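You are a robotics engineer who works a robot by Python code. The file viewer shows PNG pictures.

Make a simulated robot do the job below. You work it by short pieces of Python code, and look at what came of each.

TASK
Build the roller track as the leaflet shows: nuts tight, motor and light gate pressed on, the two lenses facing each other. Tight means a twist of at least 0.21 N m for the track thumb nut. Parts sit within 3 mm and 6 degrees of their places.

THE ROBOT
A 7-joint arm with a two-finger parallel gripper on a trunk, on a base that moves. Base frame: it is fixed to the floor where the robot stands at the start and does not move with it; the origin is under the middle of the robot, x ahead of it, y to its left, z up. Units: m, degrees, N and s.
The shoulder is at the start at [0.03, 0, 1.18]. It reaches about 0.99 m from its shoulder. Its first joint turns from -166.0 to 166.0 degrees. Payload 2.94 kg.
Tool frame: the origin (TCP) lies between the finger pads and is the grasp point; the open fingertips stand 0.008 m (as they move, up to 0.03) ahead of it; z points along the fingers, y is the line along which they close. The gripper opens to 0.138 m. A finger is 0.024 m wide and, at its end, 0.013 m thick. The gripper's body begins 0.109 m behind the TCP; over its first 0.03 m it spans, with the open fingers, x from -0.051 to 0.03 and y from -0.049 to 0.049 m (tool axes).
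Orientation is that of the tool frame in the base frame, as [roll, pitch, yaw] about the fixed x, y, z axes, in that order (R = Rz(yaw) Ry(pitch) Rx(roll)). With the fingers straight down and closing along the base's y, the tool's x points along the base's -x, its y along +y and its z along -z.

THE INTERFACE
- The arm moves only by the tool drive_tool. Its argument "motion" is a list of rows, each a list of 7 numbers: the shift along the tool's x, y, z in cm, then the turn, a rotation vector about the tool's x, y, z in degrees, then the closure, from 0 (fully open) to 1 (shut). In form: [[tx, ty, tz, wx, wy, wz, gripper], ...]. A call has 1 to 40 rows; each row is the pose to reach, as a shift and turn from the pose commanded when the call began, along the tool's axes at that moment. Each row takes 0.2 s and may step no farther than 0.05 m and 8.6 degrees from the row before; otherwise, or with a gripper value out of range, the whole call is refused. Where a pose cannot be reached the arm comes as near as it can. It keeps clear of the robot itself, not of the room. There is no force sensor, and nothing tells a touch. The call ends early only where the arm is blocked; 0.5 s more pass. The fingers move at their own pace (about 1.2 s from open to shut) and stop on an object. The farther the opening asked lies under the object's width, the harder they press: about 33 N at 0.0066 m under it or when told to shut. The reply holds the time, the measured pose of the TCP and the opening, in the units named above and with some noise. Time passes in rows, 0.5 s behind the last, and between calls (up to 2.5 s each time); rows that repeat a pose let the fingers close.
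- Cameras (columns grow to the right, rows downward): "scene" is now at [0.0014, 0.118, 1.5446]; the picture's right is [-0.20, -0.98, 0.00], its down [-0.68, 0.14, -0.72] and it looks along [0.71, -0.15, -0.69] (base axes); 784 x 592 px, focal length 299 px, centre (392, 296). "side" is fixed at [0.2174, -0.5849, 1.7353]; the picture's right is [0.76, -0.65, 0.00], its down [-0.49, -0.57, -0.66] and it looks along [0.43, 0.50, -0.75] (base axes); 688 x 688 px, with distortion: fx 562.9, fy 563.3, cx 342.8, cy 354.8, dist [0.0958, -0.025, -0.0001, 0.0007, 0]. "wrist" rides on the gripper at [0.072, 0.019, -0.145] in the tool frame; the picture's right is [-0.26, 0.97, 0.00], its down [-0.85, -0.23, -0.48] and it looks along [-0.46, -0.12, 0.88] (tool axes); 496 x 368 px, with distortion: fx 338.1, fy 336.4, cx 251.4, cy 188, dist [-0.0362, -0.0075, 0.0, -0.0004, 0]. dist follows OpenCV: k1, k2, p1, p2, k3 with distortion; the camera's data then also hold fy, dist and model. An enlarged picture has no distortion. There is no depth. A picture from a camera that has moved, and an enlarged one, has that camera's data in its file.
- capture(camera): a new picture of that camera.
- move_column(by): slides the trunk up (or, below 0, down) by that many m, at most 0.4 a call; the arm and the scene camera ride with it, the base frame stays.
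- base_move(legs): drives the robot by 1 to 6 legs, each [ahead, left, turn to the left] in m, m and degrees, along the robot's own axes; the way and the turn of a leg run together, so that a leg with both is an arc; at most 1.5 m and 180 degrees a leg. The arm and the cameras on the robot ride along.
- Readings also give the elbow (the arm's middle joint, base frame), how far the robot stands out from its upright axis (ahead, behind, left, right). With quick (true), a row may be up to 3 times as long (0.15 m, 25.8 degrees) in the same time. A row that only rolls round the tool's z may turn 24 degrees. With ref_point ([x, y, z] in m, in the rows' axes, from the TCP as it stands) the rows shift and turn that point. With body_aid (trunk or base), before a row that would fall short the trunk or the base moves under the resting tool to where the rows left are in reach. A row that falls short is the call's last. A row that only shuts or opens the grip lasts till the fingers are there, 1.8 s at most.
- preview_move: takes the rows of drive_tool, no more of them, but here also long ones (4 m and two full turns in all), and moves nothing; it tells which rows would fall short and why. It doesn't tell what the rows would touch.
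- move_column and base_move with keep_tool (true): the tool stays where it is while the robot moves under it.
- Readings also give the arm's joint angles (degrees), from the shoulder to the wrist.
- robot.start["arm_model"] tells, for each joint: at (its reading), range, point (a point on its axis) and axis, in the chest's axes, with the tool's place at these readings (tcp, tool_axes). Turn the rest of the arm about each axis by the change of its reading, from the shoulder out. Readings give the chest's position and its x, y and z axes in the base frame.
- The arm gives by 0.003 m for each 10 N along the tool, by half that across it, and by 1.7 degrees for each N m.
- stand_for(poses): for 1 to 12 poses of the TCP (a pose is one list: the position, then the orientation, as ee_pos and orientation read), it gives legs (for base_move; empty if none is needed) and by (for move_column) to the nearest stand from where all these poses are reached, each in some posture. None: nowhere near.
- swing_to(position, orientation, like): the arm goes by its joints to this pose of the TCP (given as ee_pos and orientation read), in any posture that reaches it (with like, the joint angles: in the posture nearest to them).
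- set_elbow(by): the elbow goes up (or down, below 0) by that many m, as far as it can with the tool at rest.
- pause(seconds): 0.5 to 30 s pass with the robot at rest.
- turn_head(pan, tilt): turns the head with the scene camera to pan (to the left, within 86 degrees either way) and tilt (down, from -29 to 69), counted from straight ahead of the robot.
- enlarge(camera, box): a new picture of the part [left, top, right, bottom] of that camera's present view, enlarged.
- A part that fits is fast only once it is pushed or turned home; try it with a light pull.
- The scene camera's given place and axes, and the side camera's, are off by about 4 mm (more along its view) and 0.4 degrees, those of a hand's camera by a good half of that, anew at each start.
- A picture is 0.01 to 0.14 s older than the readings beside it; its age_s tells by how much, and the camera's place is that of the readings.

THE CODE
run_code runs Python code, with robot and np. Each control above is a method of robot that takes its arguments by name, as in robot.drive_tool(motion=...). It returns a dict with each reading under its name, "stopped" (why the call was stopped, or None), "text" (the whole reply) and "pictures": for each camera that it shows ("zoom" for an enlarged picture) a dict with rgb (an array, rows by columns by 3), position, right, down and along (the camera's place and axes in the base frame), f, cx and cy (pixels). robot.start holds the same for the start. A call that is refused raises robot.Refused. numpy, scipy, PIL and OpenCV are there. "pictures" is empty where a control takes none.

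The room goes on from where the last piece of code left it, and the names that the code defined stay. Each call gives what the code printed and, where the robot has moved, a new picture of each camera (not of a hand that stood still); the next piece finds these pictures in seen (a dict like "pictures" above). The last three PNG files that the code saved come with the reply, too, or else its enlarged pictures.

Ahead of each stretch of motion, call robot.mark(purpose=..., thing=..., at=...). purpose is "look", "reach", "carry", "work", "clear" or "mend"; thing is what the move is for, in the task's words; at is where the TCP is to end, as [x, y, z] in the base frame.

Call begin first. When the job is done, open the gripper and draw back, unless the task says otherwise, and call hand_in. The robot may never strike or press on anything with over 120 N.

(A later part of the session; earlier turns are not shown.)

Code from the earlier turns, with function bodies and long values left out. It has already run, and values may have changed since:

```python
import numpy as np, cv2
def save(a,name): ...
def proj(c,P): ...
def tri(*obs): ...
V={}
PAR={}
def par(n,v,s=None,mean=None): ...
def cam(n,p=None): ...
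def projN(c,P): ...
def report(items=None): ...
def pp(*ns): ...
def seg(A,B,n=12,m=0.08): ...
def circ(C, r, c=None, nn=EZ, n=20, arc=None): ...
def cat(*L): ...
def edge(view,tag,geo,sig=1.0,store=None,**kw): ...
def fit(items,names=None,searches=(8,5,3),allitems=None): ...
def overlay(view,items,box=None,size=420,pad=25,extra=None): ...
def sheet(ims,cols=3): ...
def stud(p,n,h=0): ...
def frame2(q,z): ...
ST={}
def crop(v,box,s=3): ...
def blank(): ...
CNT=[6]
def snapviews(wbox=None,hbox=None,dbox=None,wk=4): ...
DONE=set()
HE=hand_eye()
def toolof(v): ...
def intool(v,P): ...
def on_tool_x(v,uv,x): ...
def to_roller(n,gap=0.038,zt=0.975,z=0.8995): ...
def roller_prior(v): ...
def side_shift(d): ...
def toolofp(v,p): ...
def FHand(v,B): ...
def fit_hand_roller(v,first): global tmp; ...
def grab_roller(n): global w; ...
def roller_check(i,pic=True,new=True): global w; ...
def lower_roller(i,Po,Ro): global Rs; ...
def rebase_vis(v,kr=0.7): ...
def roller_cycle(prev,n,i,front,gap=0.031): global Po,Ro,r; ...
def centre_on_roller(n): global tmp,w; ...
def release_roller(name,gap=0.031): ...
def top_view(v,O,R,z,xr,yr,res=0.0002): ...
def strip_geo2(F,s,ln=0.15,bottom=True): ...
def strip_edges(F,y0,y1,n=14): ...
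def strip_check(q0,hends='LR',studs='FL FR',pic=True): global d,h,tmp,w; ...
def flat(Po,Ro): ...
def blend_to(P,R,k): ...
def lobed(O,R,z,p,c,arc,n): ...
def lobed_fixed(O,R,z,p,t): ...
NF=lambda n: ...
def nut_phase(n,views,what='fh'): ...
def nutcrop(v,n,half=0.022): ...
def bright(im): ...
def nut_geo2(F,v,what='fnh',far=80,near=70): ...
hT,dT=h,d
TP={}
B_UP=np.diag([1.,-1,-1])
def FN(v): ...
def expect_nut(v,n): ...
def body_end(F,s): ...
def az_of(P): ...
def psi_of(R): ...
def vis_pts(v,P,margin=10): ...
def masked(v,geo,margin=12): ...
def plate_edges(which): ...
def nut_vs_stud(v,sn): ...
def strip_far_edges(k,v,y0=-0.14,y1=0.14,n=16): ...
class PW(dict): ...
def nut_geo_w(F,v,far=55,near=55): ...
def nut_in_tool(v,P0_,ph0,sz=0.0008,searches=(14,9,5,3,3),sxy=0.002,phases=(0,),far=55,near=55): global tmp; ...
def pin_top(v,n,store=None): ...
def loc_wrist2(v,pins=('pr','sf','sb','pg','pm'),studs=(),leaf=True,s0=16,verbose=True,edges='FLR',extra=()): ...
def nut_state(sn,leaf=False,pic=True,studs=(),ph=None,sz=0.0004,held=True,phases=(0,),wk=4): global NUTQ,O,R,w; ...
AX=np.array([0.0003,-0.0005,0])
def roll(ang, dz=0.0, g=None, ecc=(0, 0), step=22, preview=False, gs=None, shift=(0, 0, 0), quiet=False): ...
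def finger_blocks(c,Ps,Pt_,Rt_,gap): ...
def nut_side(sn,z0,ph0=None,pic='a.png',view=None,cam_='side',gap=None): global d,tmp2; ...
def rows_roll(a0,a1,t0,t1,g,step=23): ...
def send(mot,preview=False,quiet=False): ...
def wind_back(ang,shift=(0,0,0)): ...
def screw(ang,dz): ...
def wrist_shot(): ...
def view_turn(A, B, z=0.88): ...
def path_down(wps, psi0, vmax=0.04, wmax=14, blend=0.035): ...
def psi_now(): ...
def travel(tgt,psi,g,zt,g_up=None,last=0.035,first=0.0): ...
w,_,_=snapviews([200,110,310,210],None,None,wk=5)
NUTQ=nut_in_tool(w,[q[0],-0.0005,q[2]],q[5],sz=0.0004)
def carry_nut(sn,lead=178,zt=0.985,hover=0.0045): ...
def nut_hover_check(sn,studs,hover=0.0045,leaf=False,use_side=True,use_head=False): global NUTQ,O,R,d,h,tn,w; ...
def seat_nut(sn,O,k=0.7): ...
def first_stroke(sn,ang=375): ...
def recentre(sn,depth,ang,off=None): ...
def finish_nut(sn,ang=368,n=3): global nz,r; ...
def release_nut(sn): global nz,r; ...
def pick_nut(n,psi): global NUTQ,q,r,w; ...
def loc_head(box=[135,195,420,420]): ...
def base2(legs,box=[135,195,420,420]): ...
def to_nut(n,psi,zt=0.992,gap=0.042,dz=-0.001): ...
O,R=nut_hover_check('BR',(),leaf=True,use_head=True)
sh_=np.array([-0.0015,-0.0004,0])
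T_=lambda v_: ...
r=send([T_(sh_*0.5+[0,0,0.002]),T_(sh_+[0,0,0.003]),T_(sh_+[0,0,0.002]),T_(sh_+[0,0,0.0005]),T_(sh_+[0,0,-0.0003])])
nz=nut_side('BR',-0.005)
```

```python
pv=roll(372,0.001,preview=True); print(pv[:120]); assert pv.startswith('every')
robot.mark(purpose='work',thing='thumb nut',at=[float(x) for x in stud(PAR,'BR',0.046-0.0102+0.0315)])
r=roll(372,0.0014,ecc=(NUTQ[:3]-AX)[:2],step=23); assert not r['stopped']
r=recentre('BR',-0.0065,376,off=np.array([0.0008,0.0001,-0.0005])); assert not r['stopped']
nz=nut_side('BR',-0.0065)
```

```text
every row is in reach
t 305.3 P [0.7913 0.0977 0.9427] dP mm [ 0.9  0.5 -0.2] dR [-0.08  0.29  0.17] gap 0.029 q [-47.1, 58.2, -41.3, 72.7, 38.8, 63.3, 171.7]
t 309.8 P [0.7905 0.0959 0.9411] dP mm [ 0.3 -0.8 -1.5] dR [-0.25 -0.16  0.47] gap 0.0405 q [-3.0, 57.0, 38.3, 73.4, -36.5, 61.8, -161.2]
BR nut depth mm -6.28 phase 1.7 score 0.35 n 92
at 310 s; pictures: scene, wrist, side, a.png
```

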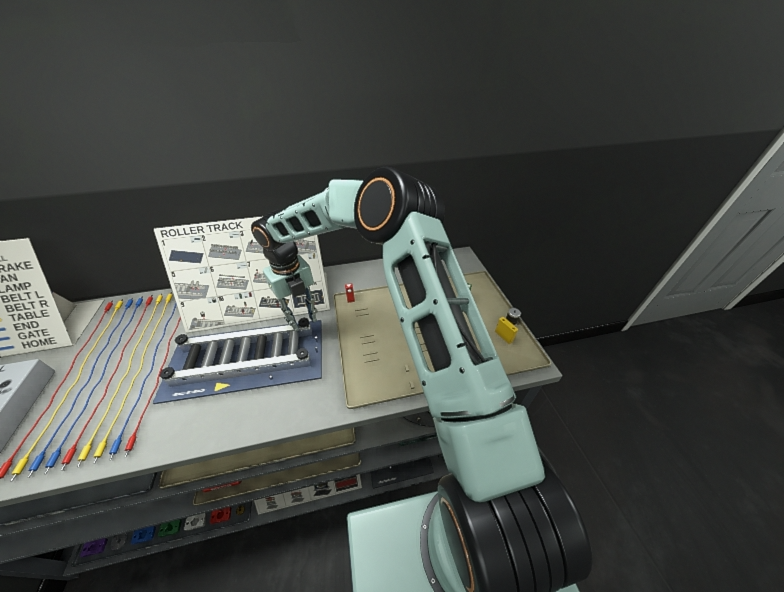

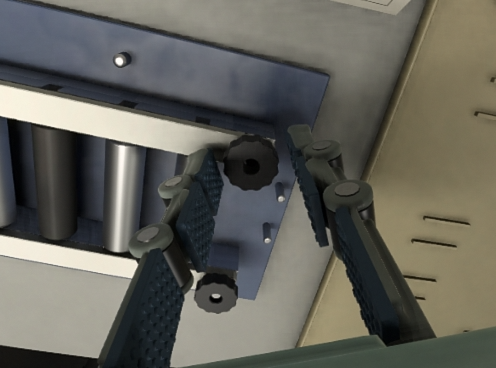

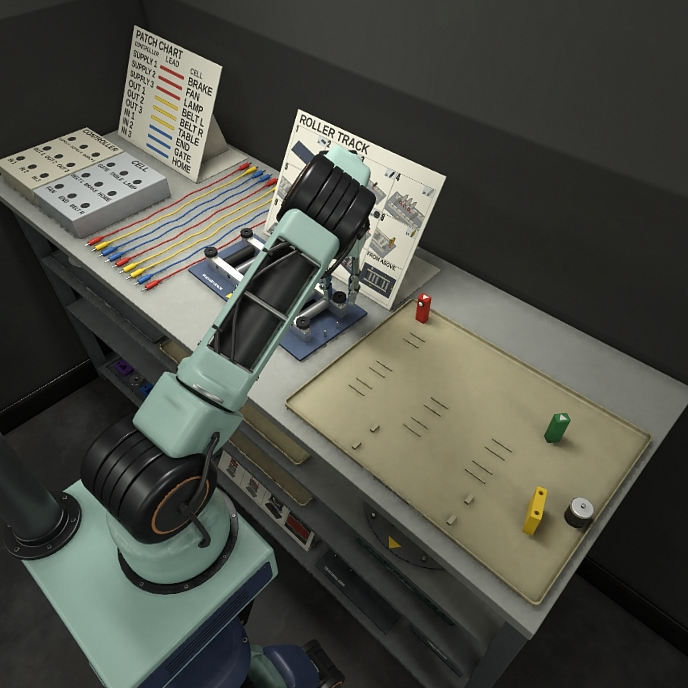

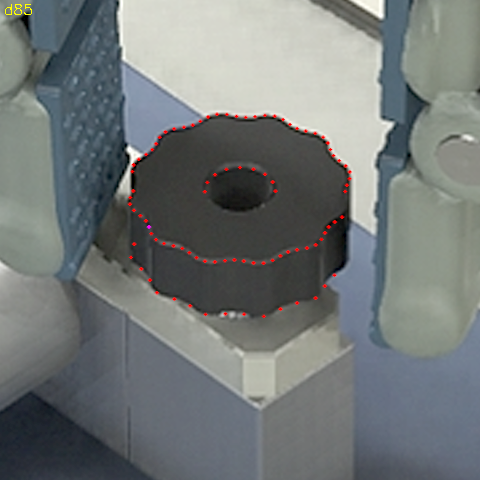

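```python
finish_nut('BR',372,3)
```

```text
t 314.5 P [0.79   0.0964 0.9397] dP mm [-0.2 -0.3 -1.6] dR [-0.1   0.28 -0.63] gap 0.0297 q [-46.6, 57.8, -40.1, 73.1, 37.9, 62.5, 168.7]
t 319.0 P [0.7922 0.0966 0.9403] dP mm [ 2.  -0.1 -1. ] dR [-0.36  0.01  0.07] gap 0.0405 q [-3.7, 57.2, 37.2, 72.8, -35.7, 61.7, -161.5]
BR nut depth mm -7.60 phase 19.4 score 0.26 n 94
t 323.6 P [0.791  0.0978 0.9387] dP mm [ 0.8  1.1 -1.3] dR [ 0.13 -0.06 -0.23] gap 0.0292 q [-47.1, 58.2, -41.0, 73.4, 39.1, 62.2, 167.7]
t 328.1 P [0.7904 0.0965 0.9378] dP mm [ 0.2 -0.2 -2.2] dR [-0.31 -0.07 -0.03] gap 0.0398 q [-3.2, 57.3, 37.8, 73.3, -36.3, 61.4, -161.0]
BR nut depth mm -8.87 phase 6.9 score 0.29 n 87
t 332.7 P [0.7899 0.0964 0.9365] dP mm [-0.3 -0.3 -2.5] dR [-0.07  0.19  0.67] gap 0.0291 q [-46.5, 58.2, -39.9, 73.0, 38.1, 62.3, 167.4]
BR nut depth mm -10.11 phase 10.5 score 0.38 n 59
phase if it had turned freely: 24.9
at 333 s; pictures: scene, wrist, side, a.png
```

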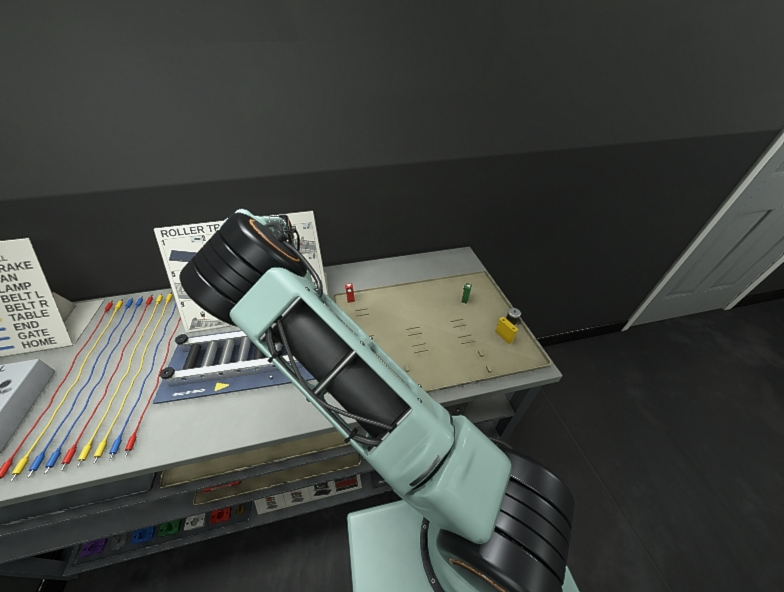

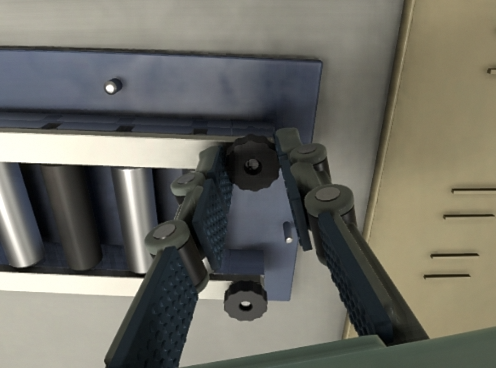

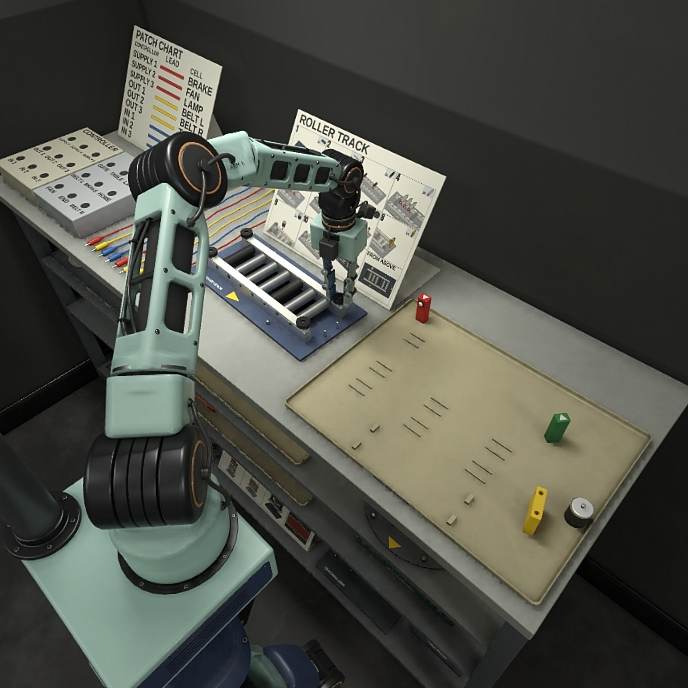

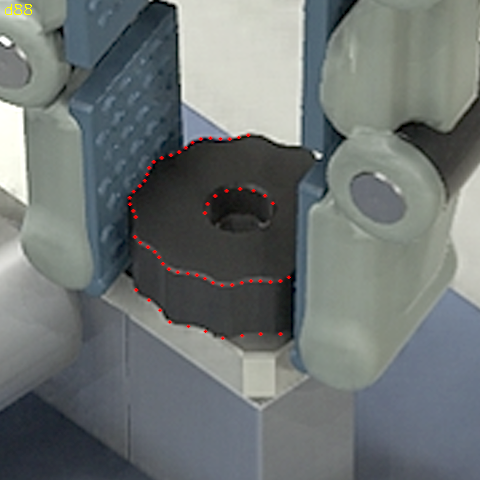

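```python
tq=release_nut('BR')
_,hS,dS=snapviews(None,[440,270,560,360],[480,395,625,575])
zt=PAR['zt'][0]
par('stopd',[0.027,0.007,0.056,0.0047],[.003,.002,.002,.001])
m_=(TP['stopN']+TP['stopF'])/2; dd=TP['stopF']-TP['stopN']
par('stop',[m_[0],m_[1],np.degrees(np.arctan2(dd[1],dd[0]))],[.003,.003,3])
def box_edges(O,R,a,b,H,c,ch=0.0015,n=6,z0=0.004,top=True,vert=True):
    # outline edges of an upright box with chamfered upright corners, for a fixed view direction
    W=lambda x,y,z:O+R@np.array([x,y,z]); o=[]
    if top:
        o+=[seg(W(-a+ch+.001,s*b,H),W(a-ch-.001,s*b,H),n+3,0) for s in(1,-1)]+[seg(W(s*a,-b+ch+.001,H),W(s*a,b-ch-.001,H),4,0) for s in(1,-1)]
    return o,W
def sil_corners(O,R,a,b,ch,c):
    C=np.array([(sx_*(a-ch*k),sy_*(b-ch*(1-k))) for sx_ in(1,-1) for sy_ in(1,-1) for k in(0,1)])
    p_=R.T@(c['position']-O); ang=np.arctan2(C[:,1]-p_[1],C[:,0]-p_[0]); ang=(ang-np.arctan2(-p_[1],-p_[0])+np.pi)%(2*np.pi)
    return [int(ang.argmin()),int(ang.argmax())]
def corner(i,a,b,ch): return np.array([(sx_*(a-ch*k),sy_*(b-ch*(1-k))) for sx_ in(1,-1) for sy_ in(1,-1) for k in(0,1)])[i]
def stop_geo(F,v,what='thv',zr=(0.006,0.05)):
    O,R=F(PAR); ids=sil_corners(O,R,*PAR['stopd'][:2],0.002,cam(v))
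    def g(p,c):
        O,R=F(p); a,b,H,rh=p['stopd']; o,W=box_edges(O,R,a,b,H,c,0.002,top='t' in what)
        if 'h' in what: o+=[circ(W(s*p['ps'][0],0,H-0.0013),0.0033,c,nn=R[:,2],n=7,arc=(180,70)) for s in(1,-1)]
        if 'v' in what:
            for i in ids: x,y=corner(i,a,b,0.002); o.append(seg(W(x,y,zr[0]),W(x,y,zr[1]),8,0))
        return cat(*o)
    return g
SF=lambda p:frame2(p['stop'],p['zt'][0])
ts_=[]
for v in(dS,hT,hS): edge(v,'stop',stop_geo(SF,v,'tv'),store=ts_)
edge('w38','stop',stop_geo(SF,'w38','t'),store=ts_)
fit(ts_[:2],['stop','stopd'],(5,4,3)); fit(ts_[2:3],['v_'+hS],(5,3)); fit(ts_[3:],['v_w38'],(14,8,5,3)); fit(ts_,['stop','stopd','v_w38','v_'+hS],(4,3)); pp('stop','stopd'); report(ts_)
save(sheet([overlay(it['view'],[it],size=330,pad=20) for it in ts_],4),'b.png')
```

```text
t 333.7 P [0.7917 0.098  0.9366] dP mm [ 1.5  1.3 -2.4] dR [-0.03  0.09 -0.03] gap 0.0417 q [-46.6, 58.1, -40.1, 73.0, 38.2, 62.4, 168.1] chestz 1.1809
spring-back (np.float64(-1.426851871438585), 14, 24) -> 0.84 N m [-0.1 -0.1 -0.2  0.   0.1  0.1  0.7]
BR nut depth mm -10.10 phase 10.8 score 0.29 n 73
stop [ 0.7189 -0.4647 25.9276] +- [0.0001 0.     0.0993]
stopd [0.028  0.0078 0.0555 0.0047] +- [0.0001 0.     0.0001 0.001 ]
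d90 stop 42 med|r| 0.21; h37 stop 42 med|r| 0.30; h90 stop 42 med|r| 0.23; w38 stop 26 med|r| 0.71;
at 334 s; pictures: scene, wrist, side, a.png, b.png
```

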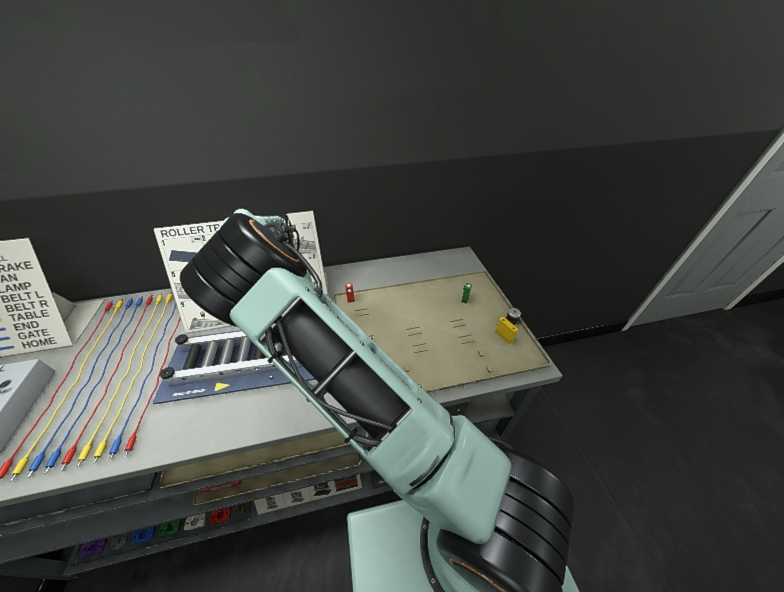

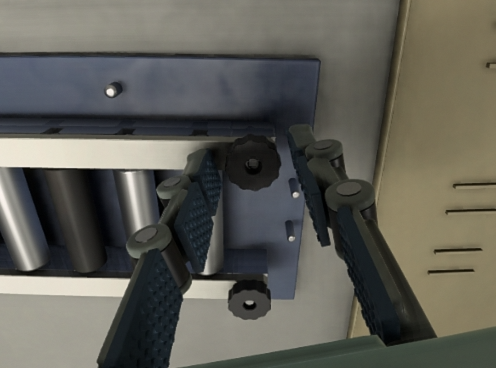

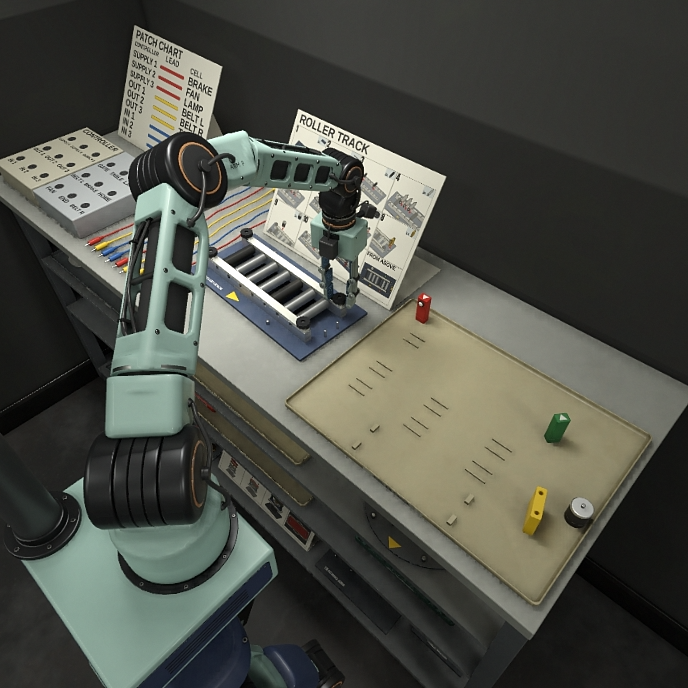

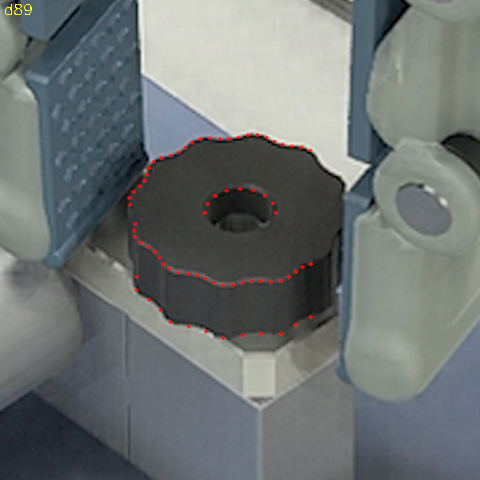

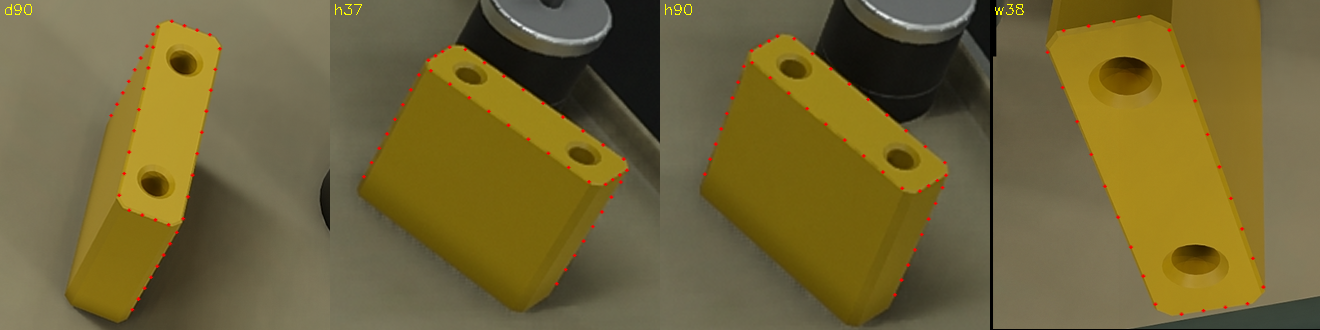

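```python
print(HE, B_UP, AX, DONE, CNT)
pp('stop','stopd','ps','pm','pg','pr','pinr','pinh','pint','hand')
print(ST['last']['text'])
```

```text
(array([ 0.0723,  0.0183, -0.1457]), array([[-0.2575, -0.8494, -0.4606],
       [ 0.9663, -0.2261, -0.1233],
       [ 0.0006, -0.4768,  0.879 ]])) [[ 1.  0.  0.]
 [ 0. -1.  0.]
 [ 0.  0. -1.]] [ 0.0003 -0.0005  0.    ] set() [91]
stop [ 0.7189 -0.4647 25.9276] +- [0.0001 0.     0.0993]
stopd [0.028  0.0078 0.0555 0.0047] +- [0.0001 0.     0.0001 0.001 ]
ps [ 0.018  -0.1889] +- [0.     0.0001]
pm [0.0819 0.0949] +- [0.0001 0.0001]
pg [ 0.081 -0.075] +- [0.0001 0.0001]
pr [-0.081 -0.075] +- [0.0001 0.0001]
pinr [0.004 0.003] +- [0. 0.]
pinh [0.0109 0.0198] +- [0.0001 0.0001]
pint [0.0019 0.0016] +- [0. 0.]
hand [ -0.0008  -0.0005   0.0306  -0.0229   0.2936 104.9777] +- [0.0001 0.0001 0.0001 0.1838 0.164  0.4504]
clock: 333.7
ee_pos: [0.7917, 0.098, 0.9366]
orientation: [-180.0, 0.1, 19.7]
finger_gap: 0.0417
joint angles: [-46.6, 58.1, -40.1, 73.0, 38.2, 62.4, 168.1]
elbow: [0.4746, 0.0325, 1.3464]
joints allow a turn about the tool's z of: [10.0, -360.0]
trunk travel left (down, up): [-0.402, 0.052]
robot x, y, heading: [0.233, -0.2076, 5.3]
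stands out: [0.685, 0.283, 0.305, 0.283]
chest position: [0.2318, -0.2072, 1.1809]
chest axes: [[0.9956, 0.0934, 0.0], [-0.0934, 0.9956, 0.0], [0.0, 0.0, 1.0]]
head pan, tilt: [-11.8, 43.8]
at 334 s; pictures: none, as the robot has not moved
```

```python
s=robot.capture(camera='scene')['pictures']['scene']; d=robot.capture(camera='side')['pictures']['side']
save(sheet([cv2.resize(s['rgb'],None,fx=1.2,fy=1.2),d['rgb']],2),'a.png')
c=cam('h90')
Pm=np.array([[0.7743,-0.5094,0.89],[0.8735,-0.397,0.9],[0.918,-0.03,0.9],[0.7189,-0.4647,0.89]])
print(proj(s,Pm[0]),proj(s,Pm[1]),proj(s,Pm[2]),proj(s,Pm[3]))
print(proj(d,Pm[0]),proj(d,Pm[1]),proj(d,Pm[2]),proj(d,Pm[3]))
print([k for k in V.keys()])
```

```text
[511.6551 316.4397] [465.585  294.0342] [348.1646 293.3957] [504.2665 332.2652]
[577.1397 508.073 ] [555.0619 425.3732] [420.759  305.2434] [531.7217 508.7718]
['w0', 'd0', 'h0', 'w1', 'h1', 'd1', 'w2', 'd2', 'h2', 'w3', 'w4', 'w5', 'h5', 'd5', 'w6', 'h6', 'd6', 'w7', 'h7', 'd7', 'w8', 'd8', 'w9', 'h9', 'd9', 'w10', 'h10', 'd10', 'w11', 'd11', 'w12', 'w13', 'w14', 'w15', 'w16', 'd16', 'w17', 'w18', 'w19', 'w20', 'w21', 'w22', 'w23', 'w24', 'w25', 'h26', 'd26', 'd27', 'w28', 'd28', 'w29', 'd29', 'h30', 'd30', 'h31', 'd31', 'h32', 'd32', 'w33', 'w34', 'd34', 'h35', 'd35', 'h36', 'd36', 'h37', 'd37', 'w38', 'h38', 'w39', 'w40', 'h40', 'd40', 'w41', 'h41', 'w42', 'w43', 'w44', 'd45', 'd46', 'w47', 'd48', 'd49', 'd50', 'd51', 'd52', 'd53', 'd54', 'd55', 'w56', 'w57', 'w58', 'd58', 'd59', 'd60', 'd61', 'd62', 'd63', 'd64', 'w65', 'w66', 'w67', 'd67', 'w68', 'h68', 'd68', 'd69', 'd70', 'd71', 'd72', 'd73', 'd74', 'd75', 'h76', 'h77', 'w78', 'w79', 'w80', 'w81', 'h81', 'd81', 'd82', 'w83', 'h83', 'd83', 'd84', 'd85', 'd86', 'd87', 'd88', 'd89', 'h90', 'd90']
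at 334 s; pictures: a.png
```

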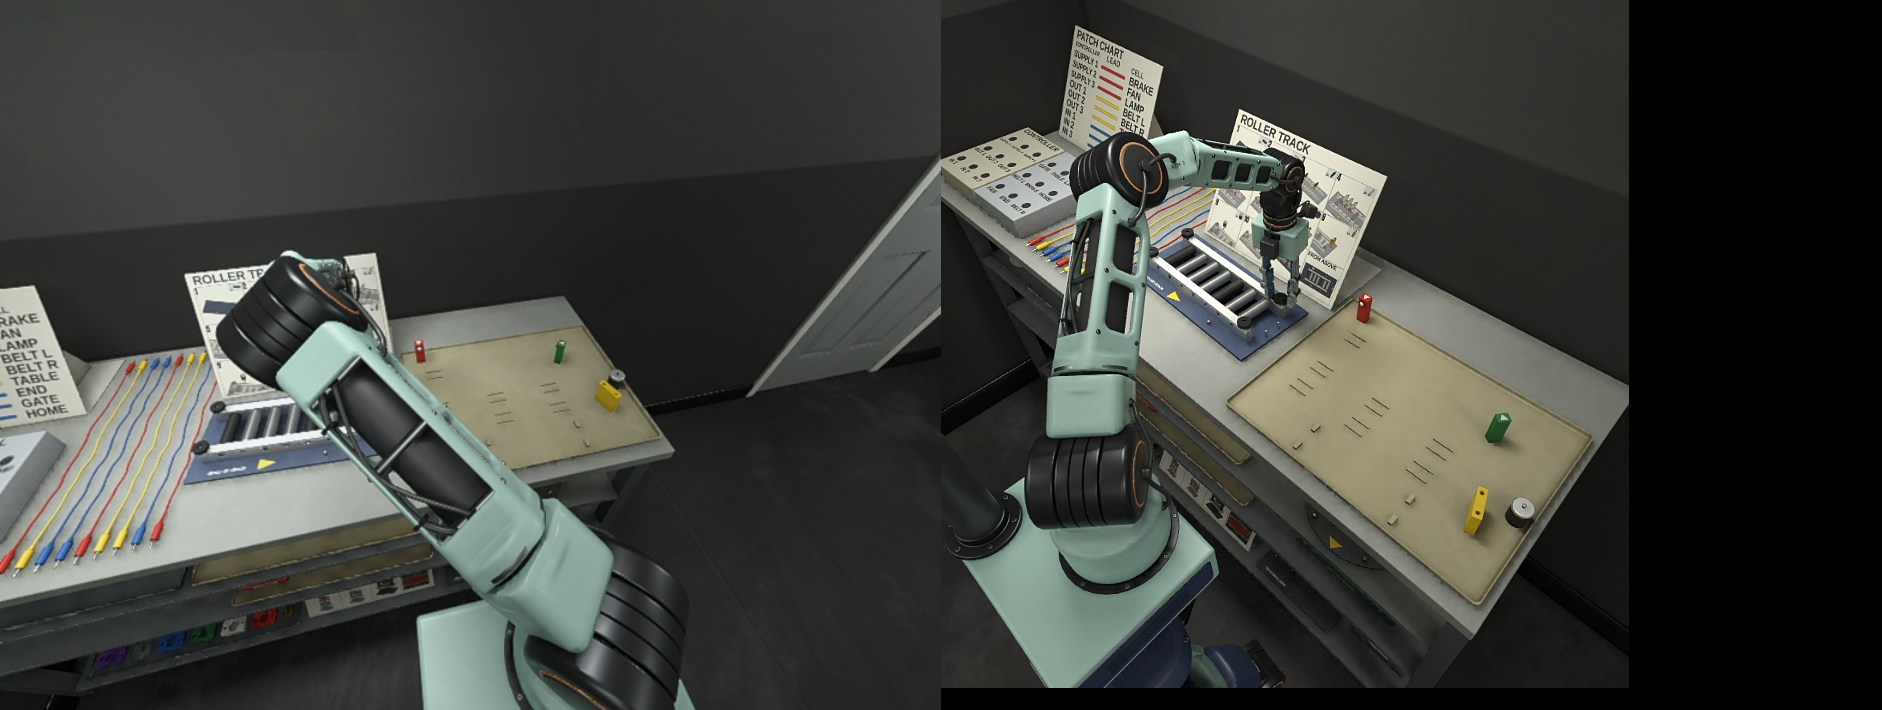

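```python
def around(v,P,half=0.05,size=420):
    c=cam(v); u=projN(c,np.atleast_2d(P))[0]; dist=(np.array(P)-c['position'])@c['along']; h=half*c['f']/dist
    box=[u[0]-h,u[1]-h,u[0]+h,u[1]+h]; im=crop(v,box,size/(2*h)).copy()[:size,:size]
    cv2.putText(im,v,(3,14),0,0.5,(255,255,0),1); return im
def inview(v,P,m=20):
    c=cam(v); X=np.array(P)-c['position']
    if X@c['along']<0.05: return False
    u=projN(c,np.atleast_2d(P))[0]; H,W=c['rgb'].shape[:2]; return m<u[0]<W-m and m<u[1]<H-m
for nm,P in zip(['motor','green','red','stop'],Pm):
    print(nm,[v for v in V if inview(v,P,40)])
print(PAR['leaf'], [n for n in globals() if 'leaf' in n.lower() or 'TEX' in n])
```

```text
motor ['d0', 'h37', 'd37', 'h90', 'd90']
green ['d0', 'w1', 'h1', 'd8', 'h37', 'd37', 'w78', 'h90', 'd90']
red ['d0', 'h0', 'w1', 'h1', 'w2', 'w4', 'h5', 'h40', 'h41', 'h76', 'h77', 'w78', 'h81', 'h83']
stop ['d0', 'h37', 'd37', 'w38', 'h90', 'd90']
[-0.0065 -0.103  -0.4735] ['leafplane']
at 334 s; pictures: none, as the robot has not moved
```

```python
ims=[around(v,Pm[0],0.045) for v in ['d0','h37','d37','h90','d90']]+[around(v,Pm[1],0.05) for v in ['d0','w1','h1','h37','w78','h90','d90']]
save(sheet(ims,4),'a.png')
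ims=[around(v,Pm[2],0.05) for v in ['d0','h0','w1','h1','w2','w4','h5','h40','h76','w78','h81','h83']]
save(sheet(ims,4),'b.png')
save(around('w1',np.array([0.93,0.22,0.98]),0.24,1300),'c.png')
```

```text
at 334 s; pictures: a.png, b.png, c.png
```

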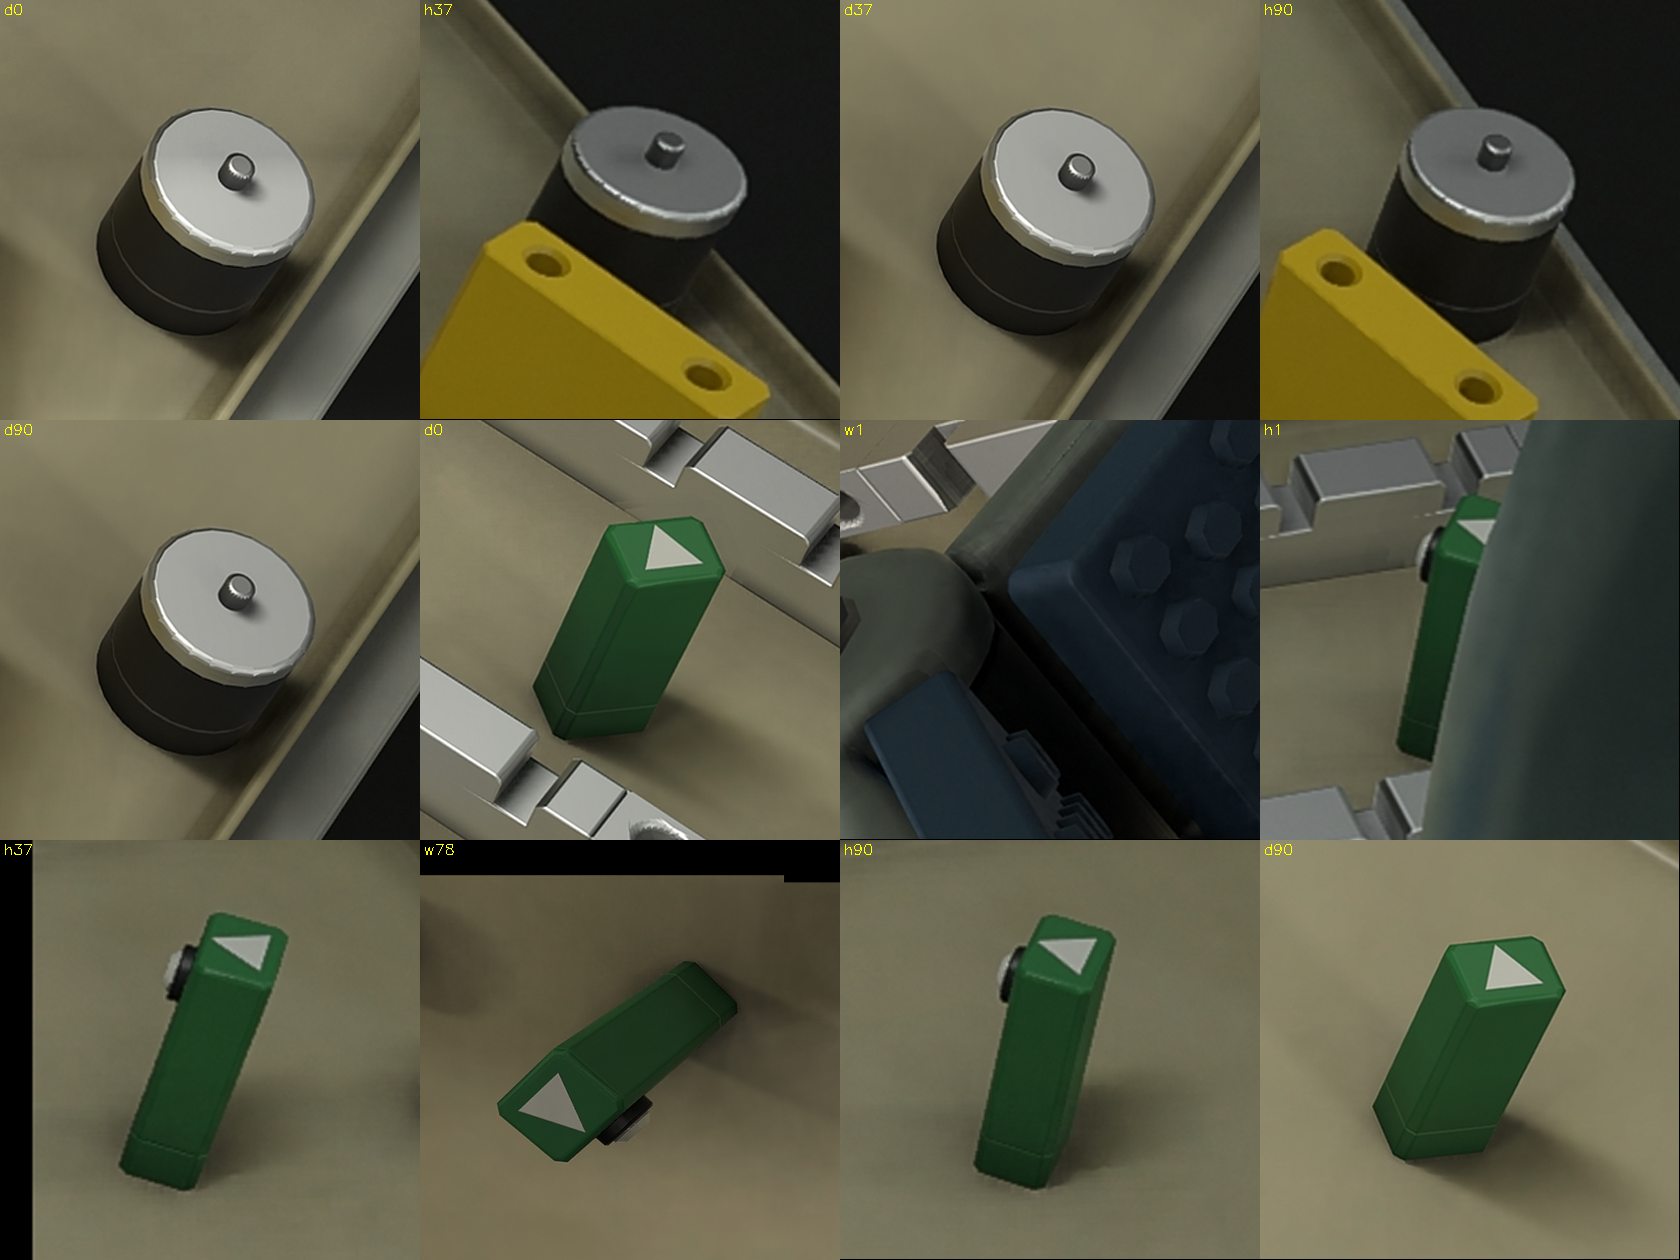

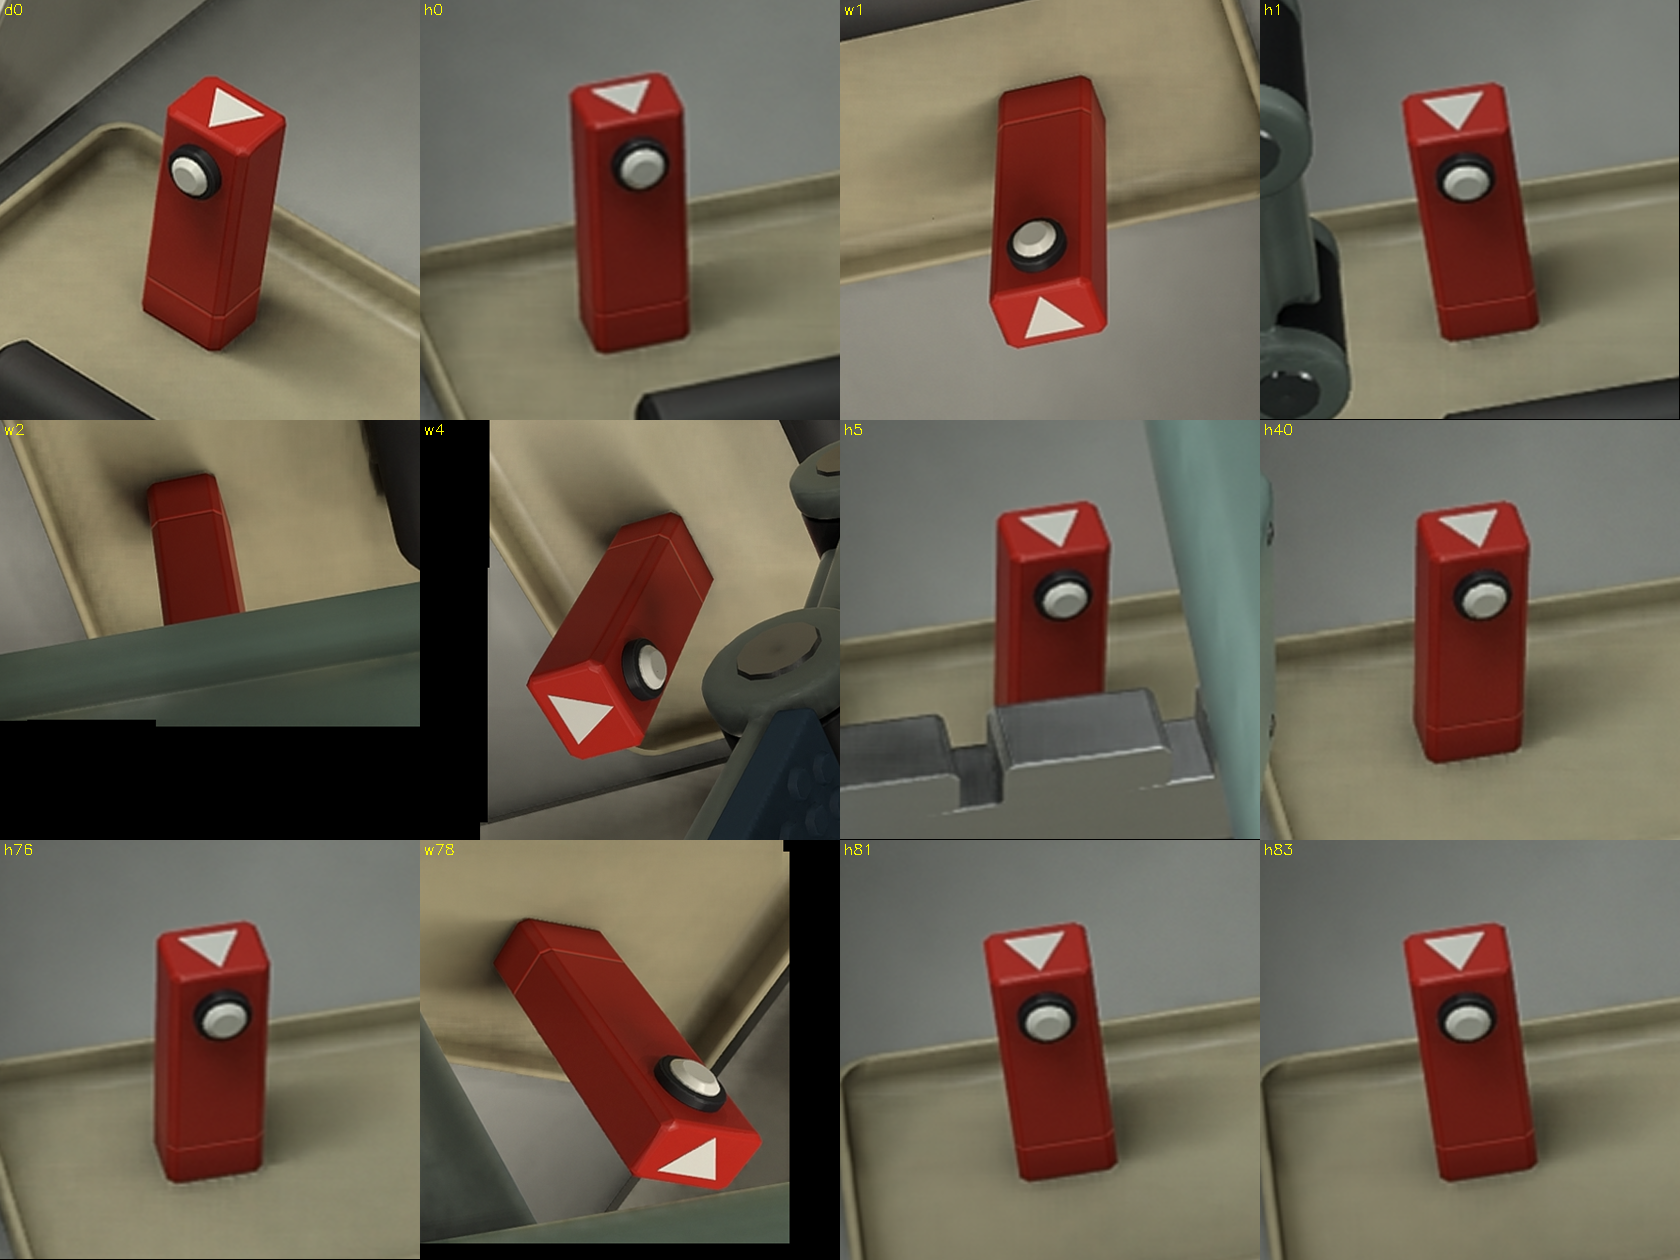

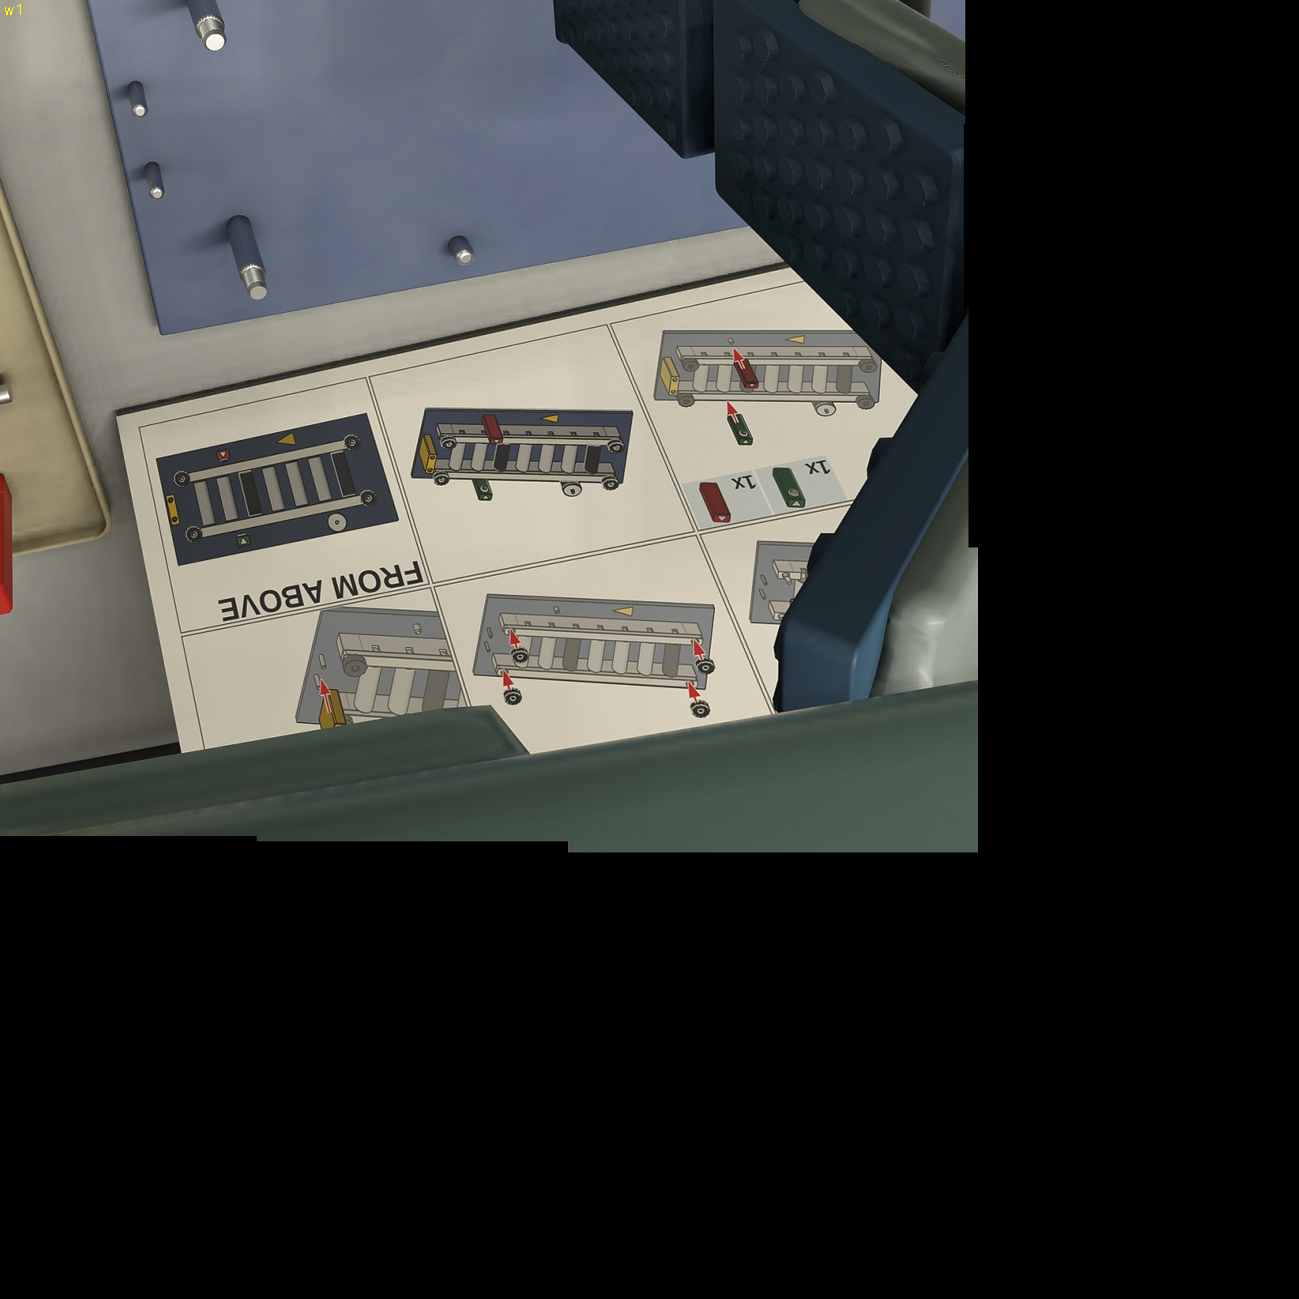

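```python
zt=PAR['zt'][0]
# first guesses
def px_of(v,P0,half,size,xy):
    c=cam(v); u=projN(c,np.atleast_2d(P0))[0]; dist=(np.array(P0)-c['position'])@c['along']; h=half*c['f']/dist
    return u-h+np.array(xy)*2*h/size
R_tip=tri((cam('d0'),px_of('d0',Pm[2],.05,420,(209,127))),(cam('h0'),px_of('h0',Pm[2],.05,420,(636-420,113))),(cam('w1'),px_of('w1',Pm[2],.05,420,(1040-840,297))),(cam('w78'),px_of('w78',Pm[2],.05,420,(715-420,1137-840))))
R_b1=tri((cam('d0'),px_of('d0',Pm[2],.05,420,(218,87))),(cam('h0'),px_of('h0',Pm[2],.05,420,(591-420,91))),(cam('w1'),px_of('w1',Pm[2],.05,420,(1084-840,329))),(cam('w78'),px_of('w78',Pm[2],.05,420,(715-420,1180-840))))
R_b2=tri((cam('d0'),px_of('d0',Pm[2],.05,420,(264,116))),(cam('h0'),px_of('h0',Pm[2],.05,420,(650-420,81))),(cam('w1'),px_of('w1',Pm[2],.05,420,(1024-840,338))),(cam('w78'),px_of('w78',Pm[2],.05,420,(658-420,1172-840))))
print(R_tip,R_b1,R_b2)
m=(R_b1[0]+R_b2[0])/2; d_=R_tip[0]-m; print(np.degrees(np.arctan2(d_[1],d_[0])),np.linalg.norm(d_),np.linalg.norm(R_b1[0]-R_b2[0]))
blank()
```

```text
(array([ 0.9128, -0.0311,  0.9304]), [0.6, 0.3, 0.3, 0.6]) (array([ 0.9243, -0.0227,  0.9304]), [0.5, 0.1, 0.5, 0.4]) (array([ 0.9253, -0.0368,  0.9305]), [0.6, 0.2, 0.1, 0.5])
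-173.89050369075198 0.01212015794857441 0.01413694190310292
at 334 s; pictures: z.png
```

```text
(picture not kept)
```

```python
par('red',[0.9198,-0.0304,-173.9]); par('green',[0.8745,-0.3965,58]); 
par('postd',[0.011,0.011,0.0651,0.002],[.002,.002,.002,.0005])   # half depth (lens dir), half width, height, corner chamfer
par('arrow',[0.007,0.005,0.007],[.001]*3)
RF=lambda p:frame2(p['red'],p['zt'][0]); GF=lambda p:frame2(p['green'],p['zt'][0])
def post_geo(F,v,what='av',zr=(0.004,0.045),n=8):
    O,R=F(PAR); ids=sil_corners(O,R,*PAR['postd'][:2],0.002,cam(v))
    pc=R.T@(cam(v)['position']-O)
    def g(p,c):
        O,R=F(p); a,b,H,ch=p['postd']; W=lambda x,y,z:O+R@np.array([x,y,z]); o=[]
        if 'a' in what:
            t,s,w=p['arrow']; T=[W(t,0,H),W(-s,w,H),W(-s,-w,H)]
            o+=[seg(T[i],T[(i+1)%3],6,0.18) for i in range(3)]
        if 'v' in what:
            for i in ids: x,y=corner(i,a,b,ch); o.append(seg(W(x,y,zr[0]),W(x,y,zr[1]),n,0))
        if 'b' in what:  # bottom edges that face the camera
            if pc[0]>a+0.02: o.append(seg(W(a,-b+ch,0),W(a,b-ch,0),5,0.1))
            if pc[0]<-a-0.02: o.append(seg(W(-a,-b+ch,0),W(-a,b-ch,0),5,0.1))
            if pc[1]>b+0.02: o.append(seg(W(-a+ch,b,0),W(a-ch,b,0),5,0.1))
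            if pc[1]<-b-0.02: o.append(seg(W(-a+ch,-b,0),W(a-ch,-b,0),5,0.1))
        return cat(*o)
    return g
IR=[];IG=[]
for v in ['d0','h0','w1','h1','w4','h40','h76','w78','h81','h83']:
    edge(v,'red_a',post_geo(RF,v,'a'),store=IR); edge(v,'red_v',post_geo(RF,v,'v'),store=IR)
for v in ['d0','h37','d37','w78','h90','d90']:
    edge(v,'gr_a',post_geo(GF,v,'a'),store=IG); edge(v,'gr_v',post_geo(GF,v,'v'),store=IG)
fit(IR+IG,['red','green'],(10,6)); fit(IR+IG,['red','green','postd','arrow'],(5,4,3))
pp('red','green','postd','arrow'); report(IR); report(IG)
save(sheet([overlay(v,IR) for v in ['d0','h0','w1','w4','w78','h83']]+[overlay(v,IG) for v in ['d0','h37','d37','w78','h90','d90']],4),'a.png')
```

```text
red [   0.9187   -0.0301 -173.756 ] +- [0.0001 0.     0.494 ]
green [ 0.8742 -0.396  57.8518] +- [0.0001 0.     0.4187]
postd [0.0093 0.0118 0.0661 0.0021] +- [0.0001 0.0001 0.0001 0.0001]
arrow [0.0071 0.0049 0.0072] +- [0.0002 0.0001 0.0001]
d0 red_a 18 med|r| 0.26; d0 red_v 16 med|r| 0.53; h0 red_a 18 med|r| 0.22; h0 red_v 16 med|r| 0.13; w1 red_a 18 med|r| 0.05; w1 red_v 16 med|r| 0.03; h1 red_a 18 med|r| 0.17; h1 red_v 16 med|r| 0.11; w4 red_a 18 med|r| 0.46; w4 red_v 16 med|r| 0.20; h40 red_a 18 med|r| 0.18; h40 red_v 16 med|r| 0.12; h76 red_a 18 med|r| 0.18; h76 red_v 16 med|r| 0.08; w78 red_a 18 med|r| 0.00; w78 red_v 16 med|r| 0.00; h81 red_a 18 med|r| 0.18; h81 red_v 16 med|r| 0.03; h83 red_a 18 med|r| 0.17; h83 red_v 16 med|r| 0.04; 
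d0 gr_a 18 med|r| 0.18; d0 gr_v 16 med|r| 0.15; h37 gr_a 18 med|r| 0.16; h37 gr_v 16 med|r| 1.04; d37 gr_a 18 med|r| 0.20; d37 gr_v 16 med|r| 0.14; w78 gr_a 18 med|r| 0.00; w78 gr_v 16 med|r| 0.42; h90 gr_a 18 med|r| 0.18; h90 gr_v 16 med|r| 0.19; d90 gr_a 18 med|r| 0.20; d90 gr_v 16 med|r| 0.13;
at 334 s; pictures: a.png
```

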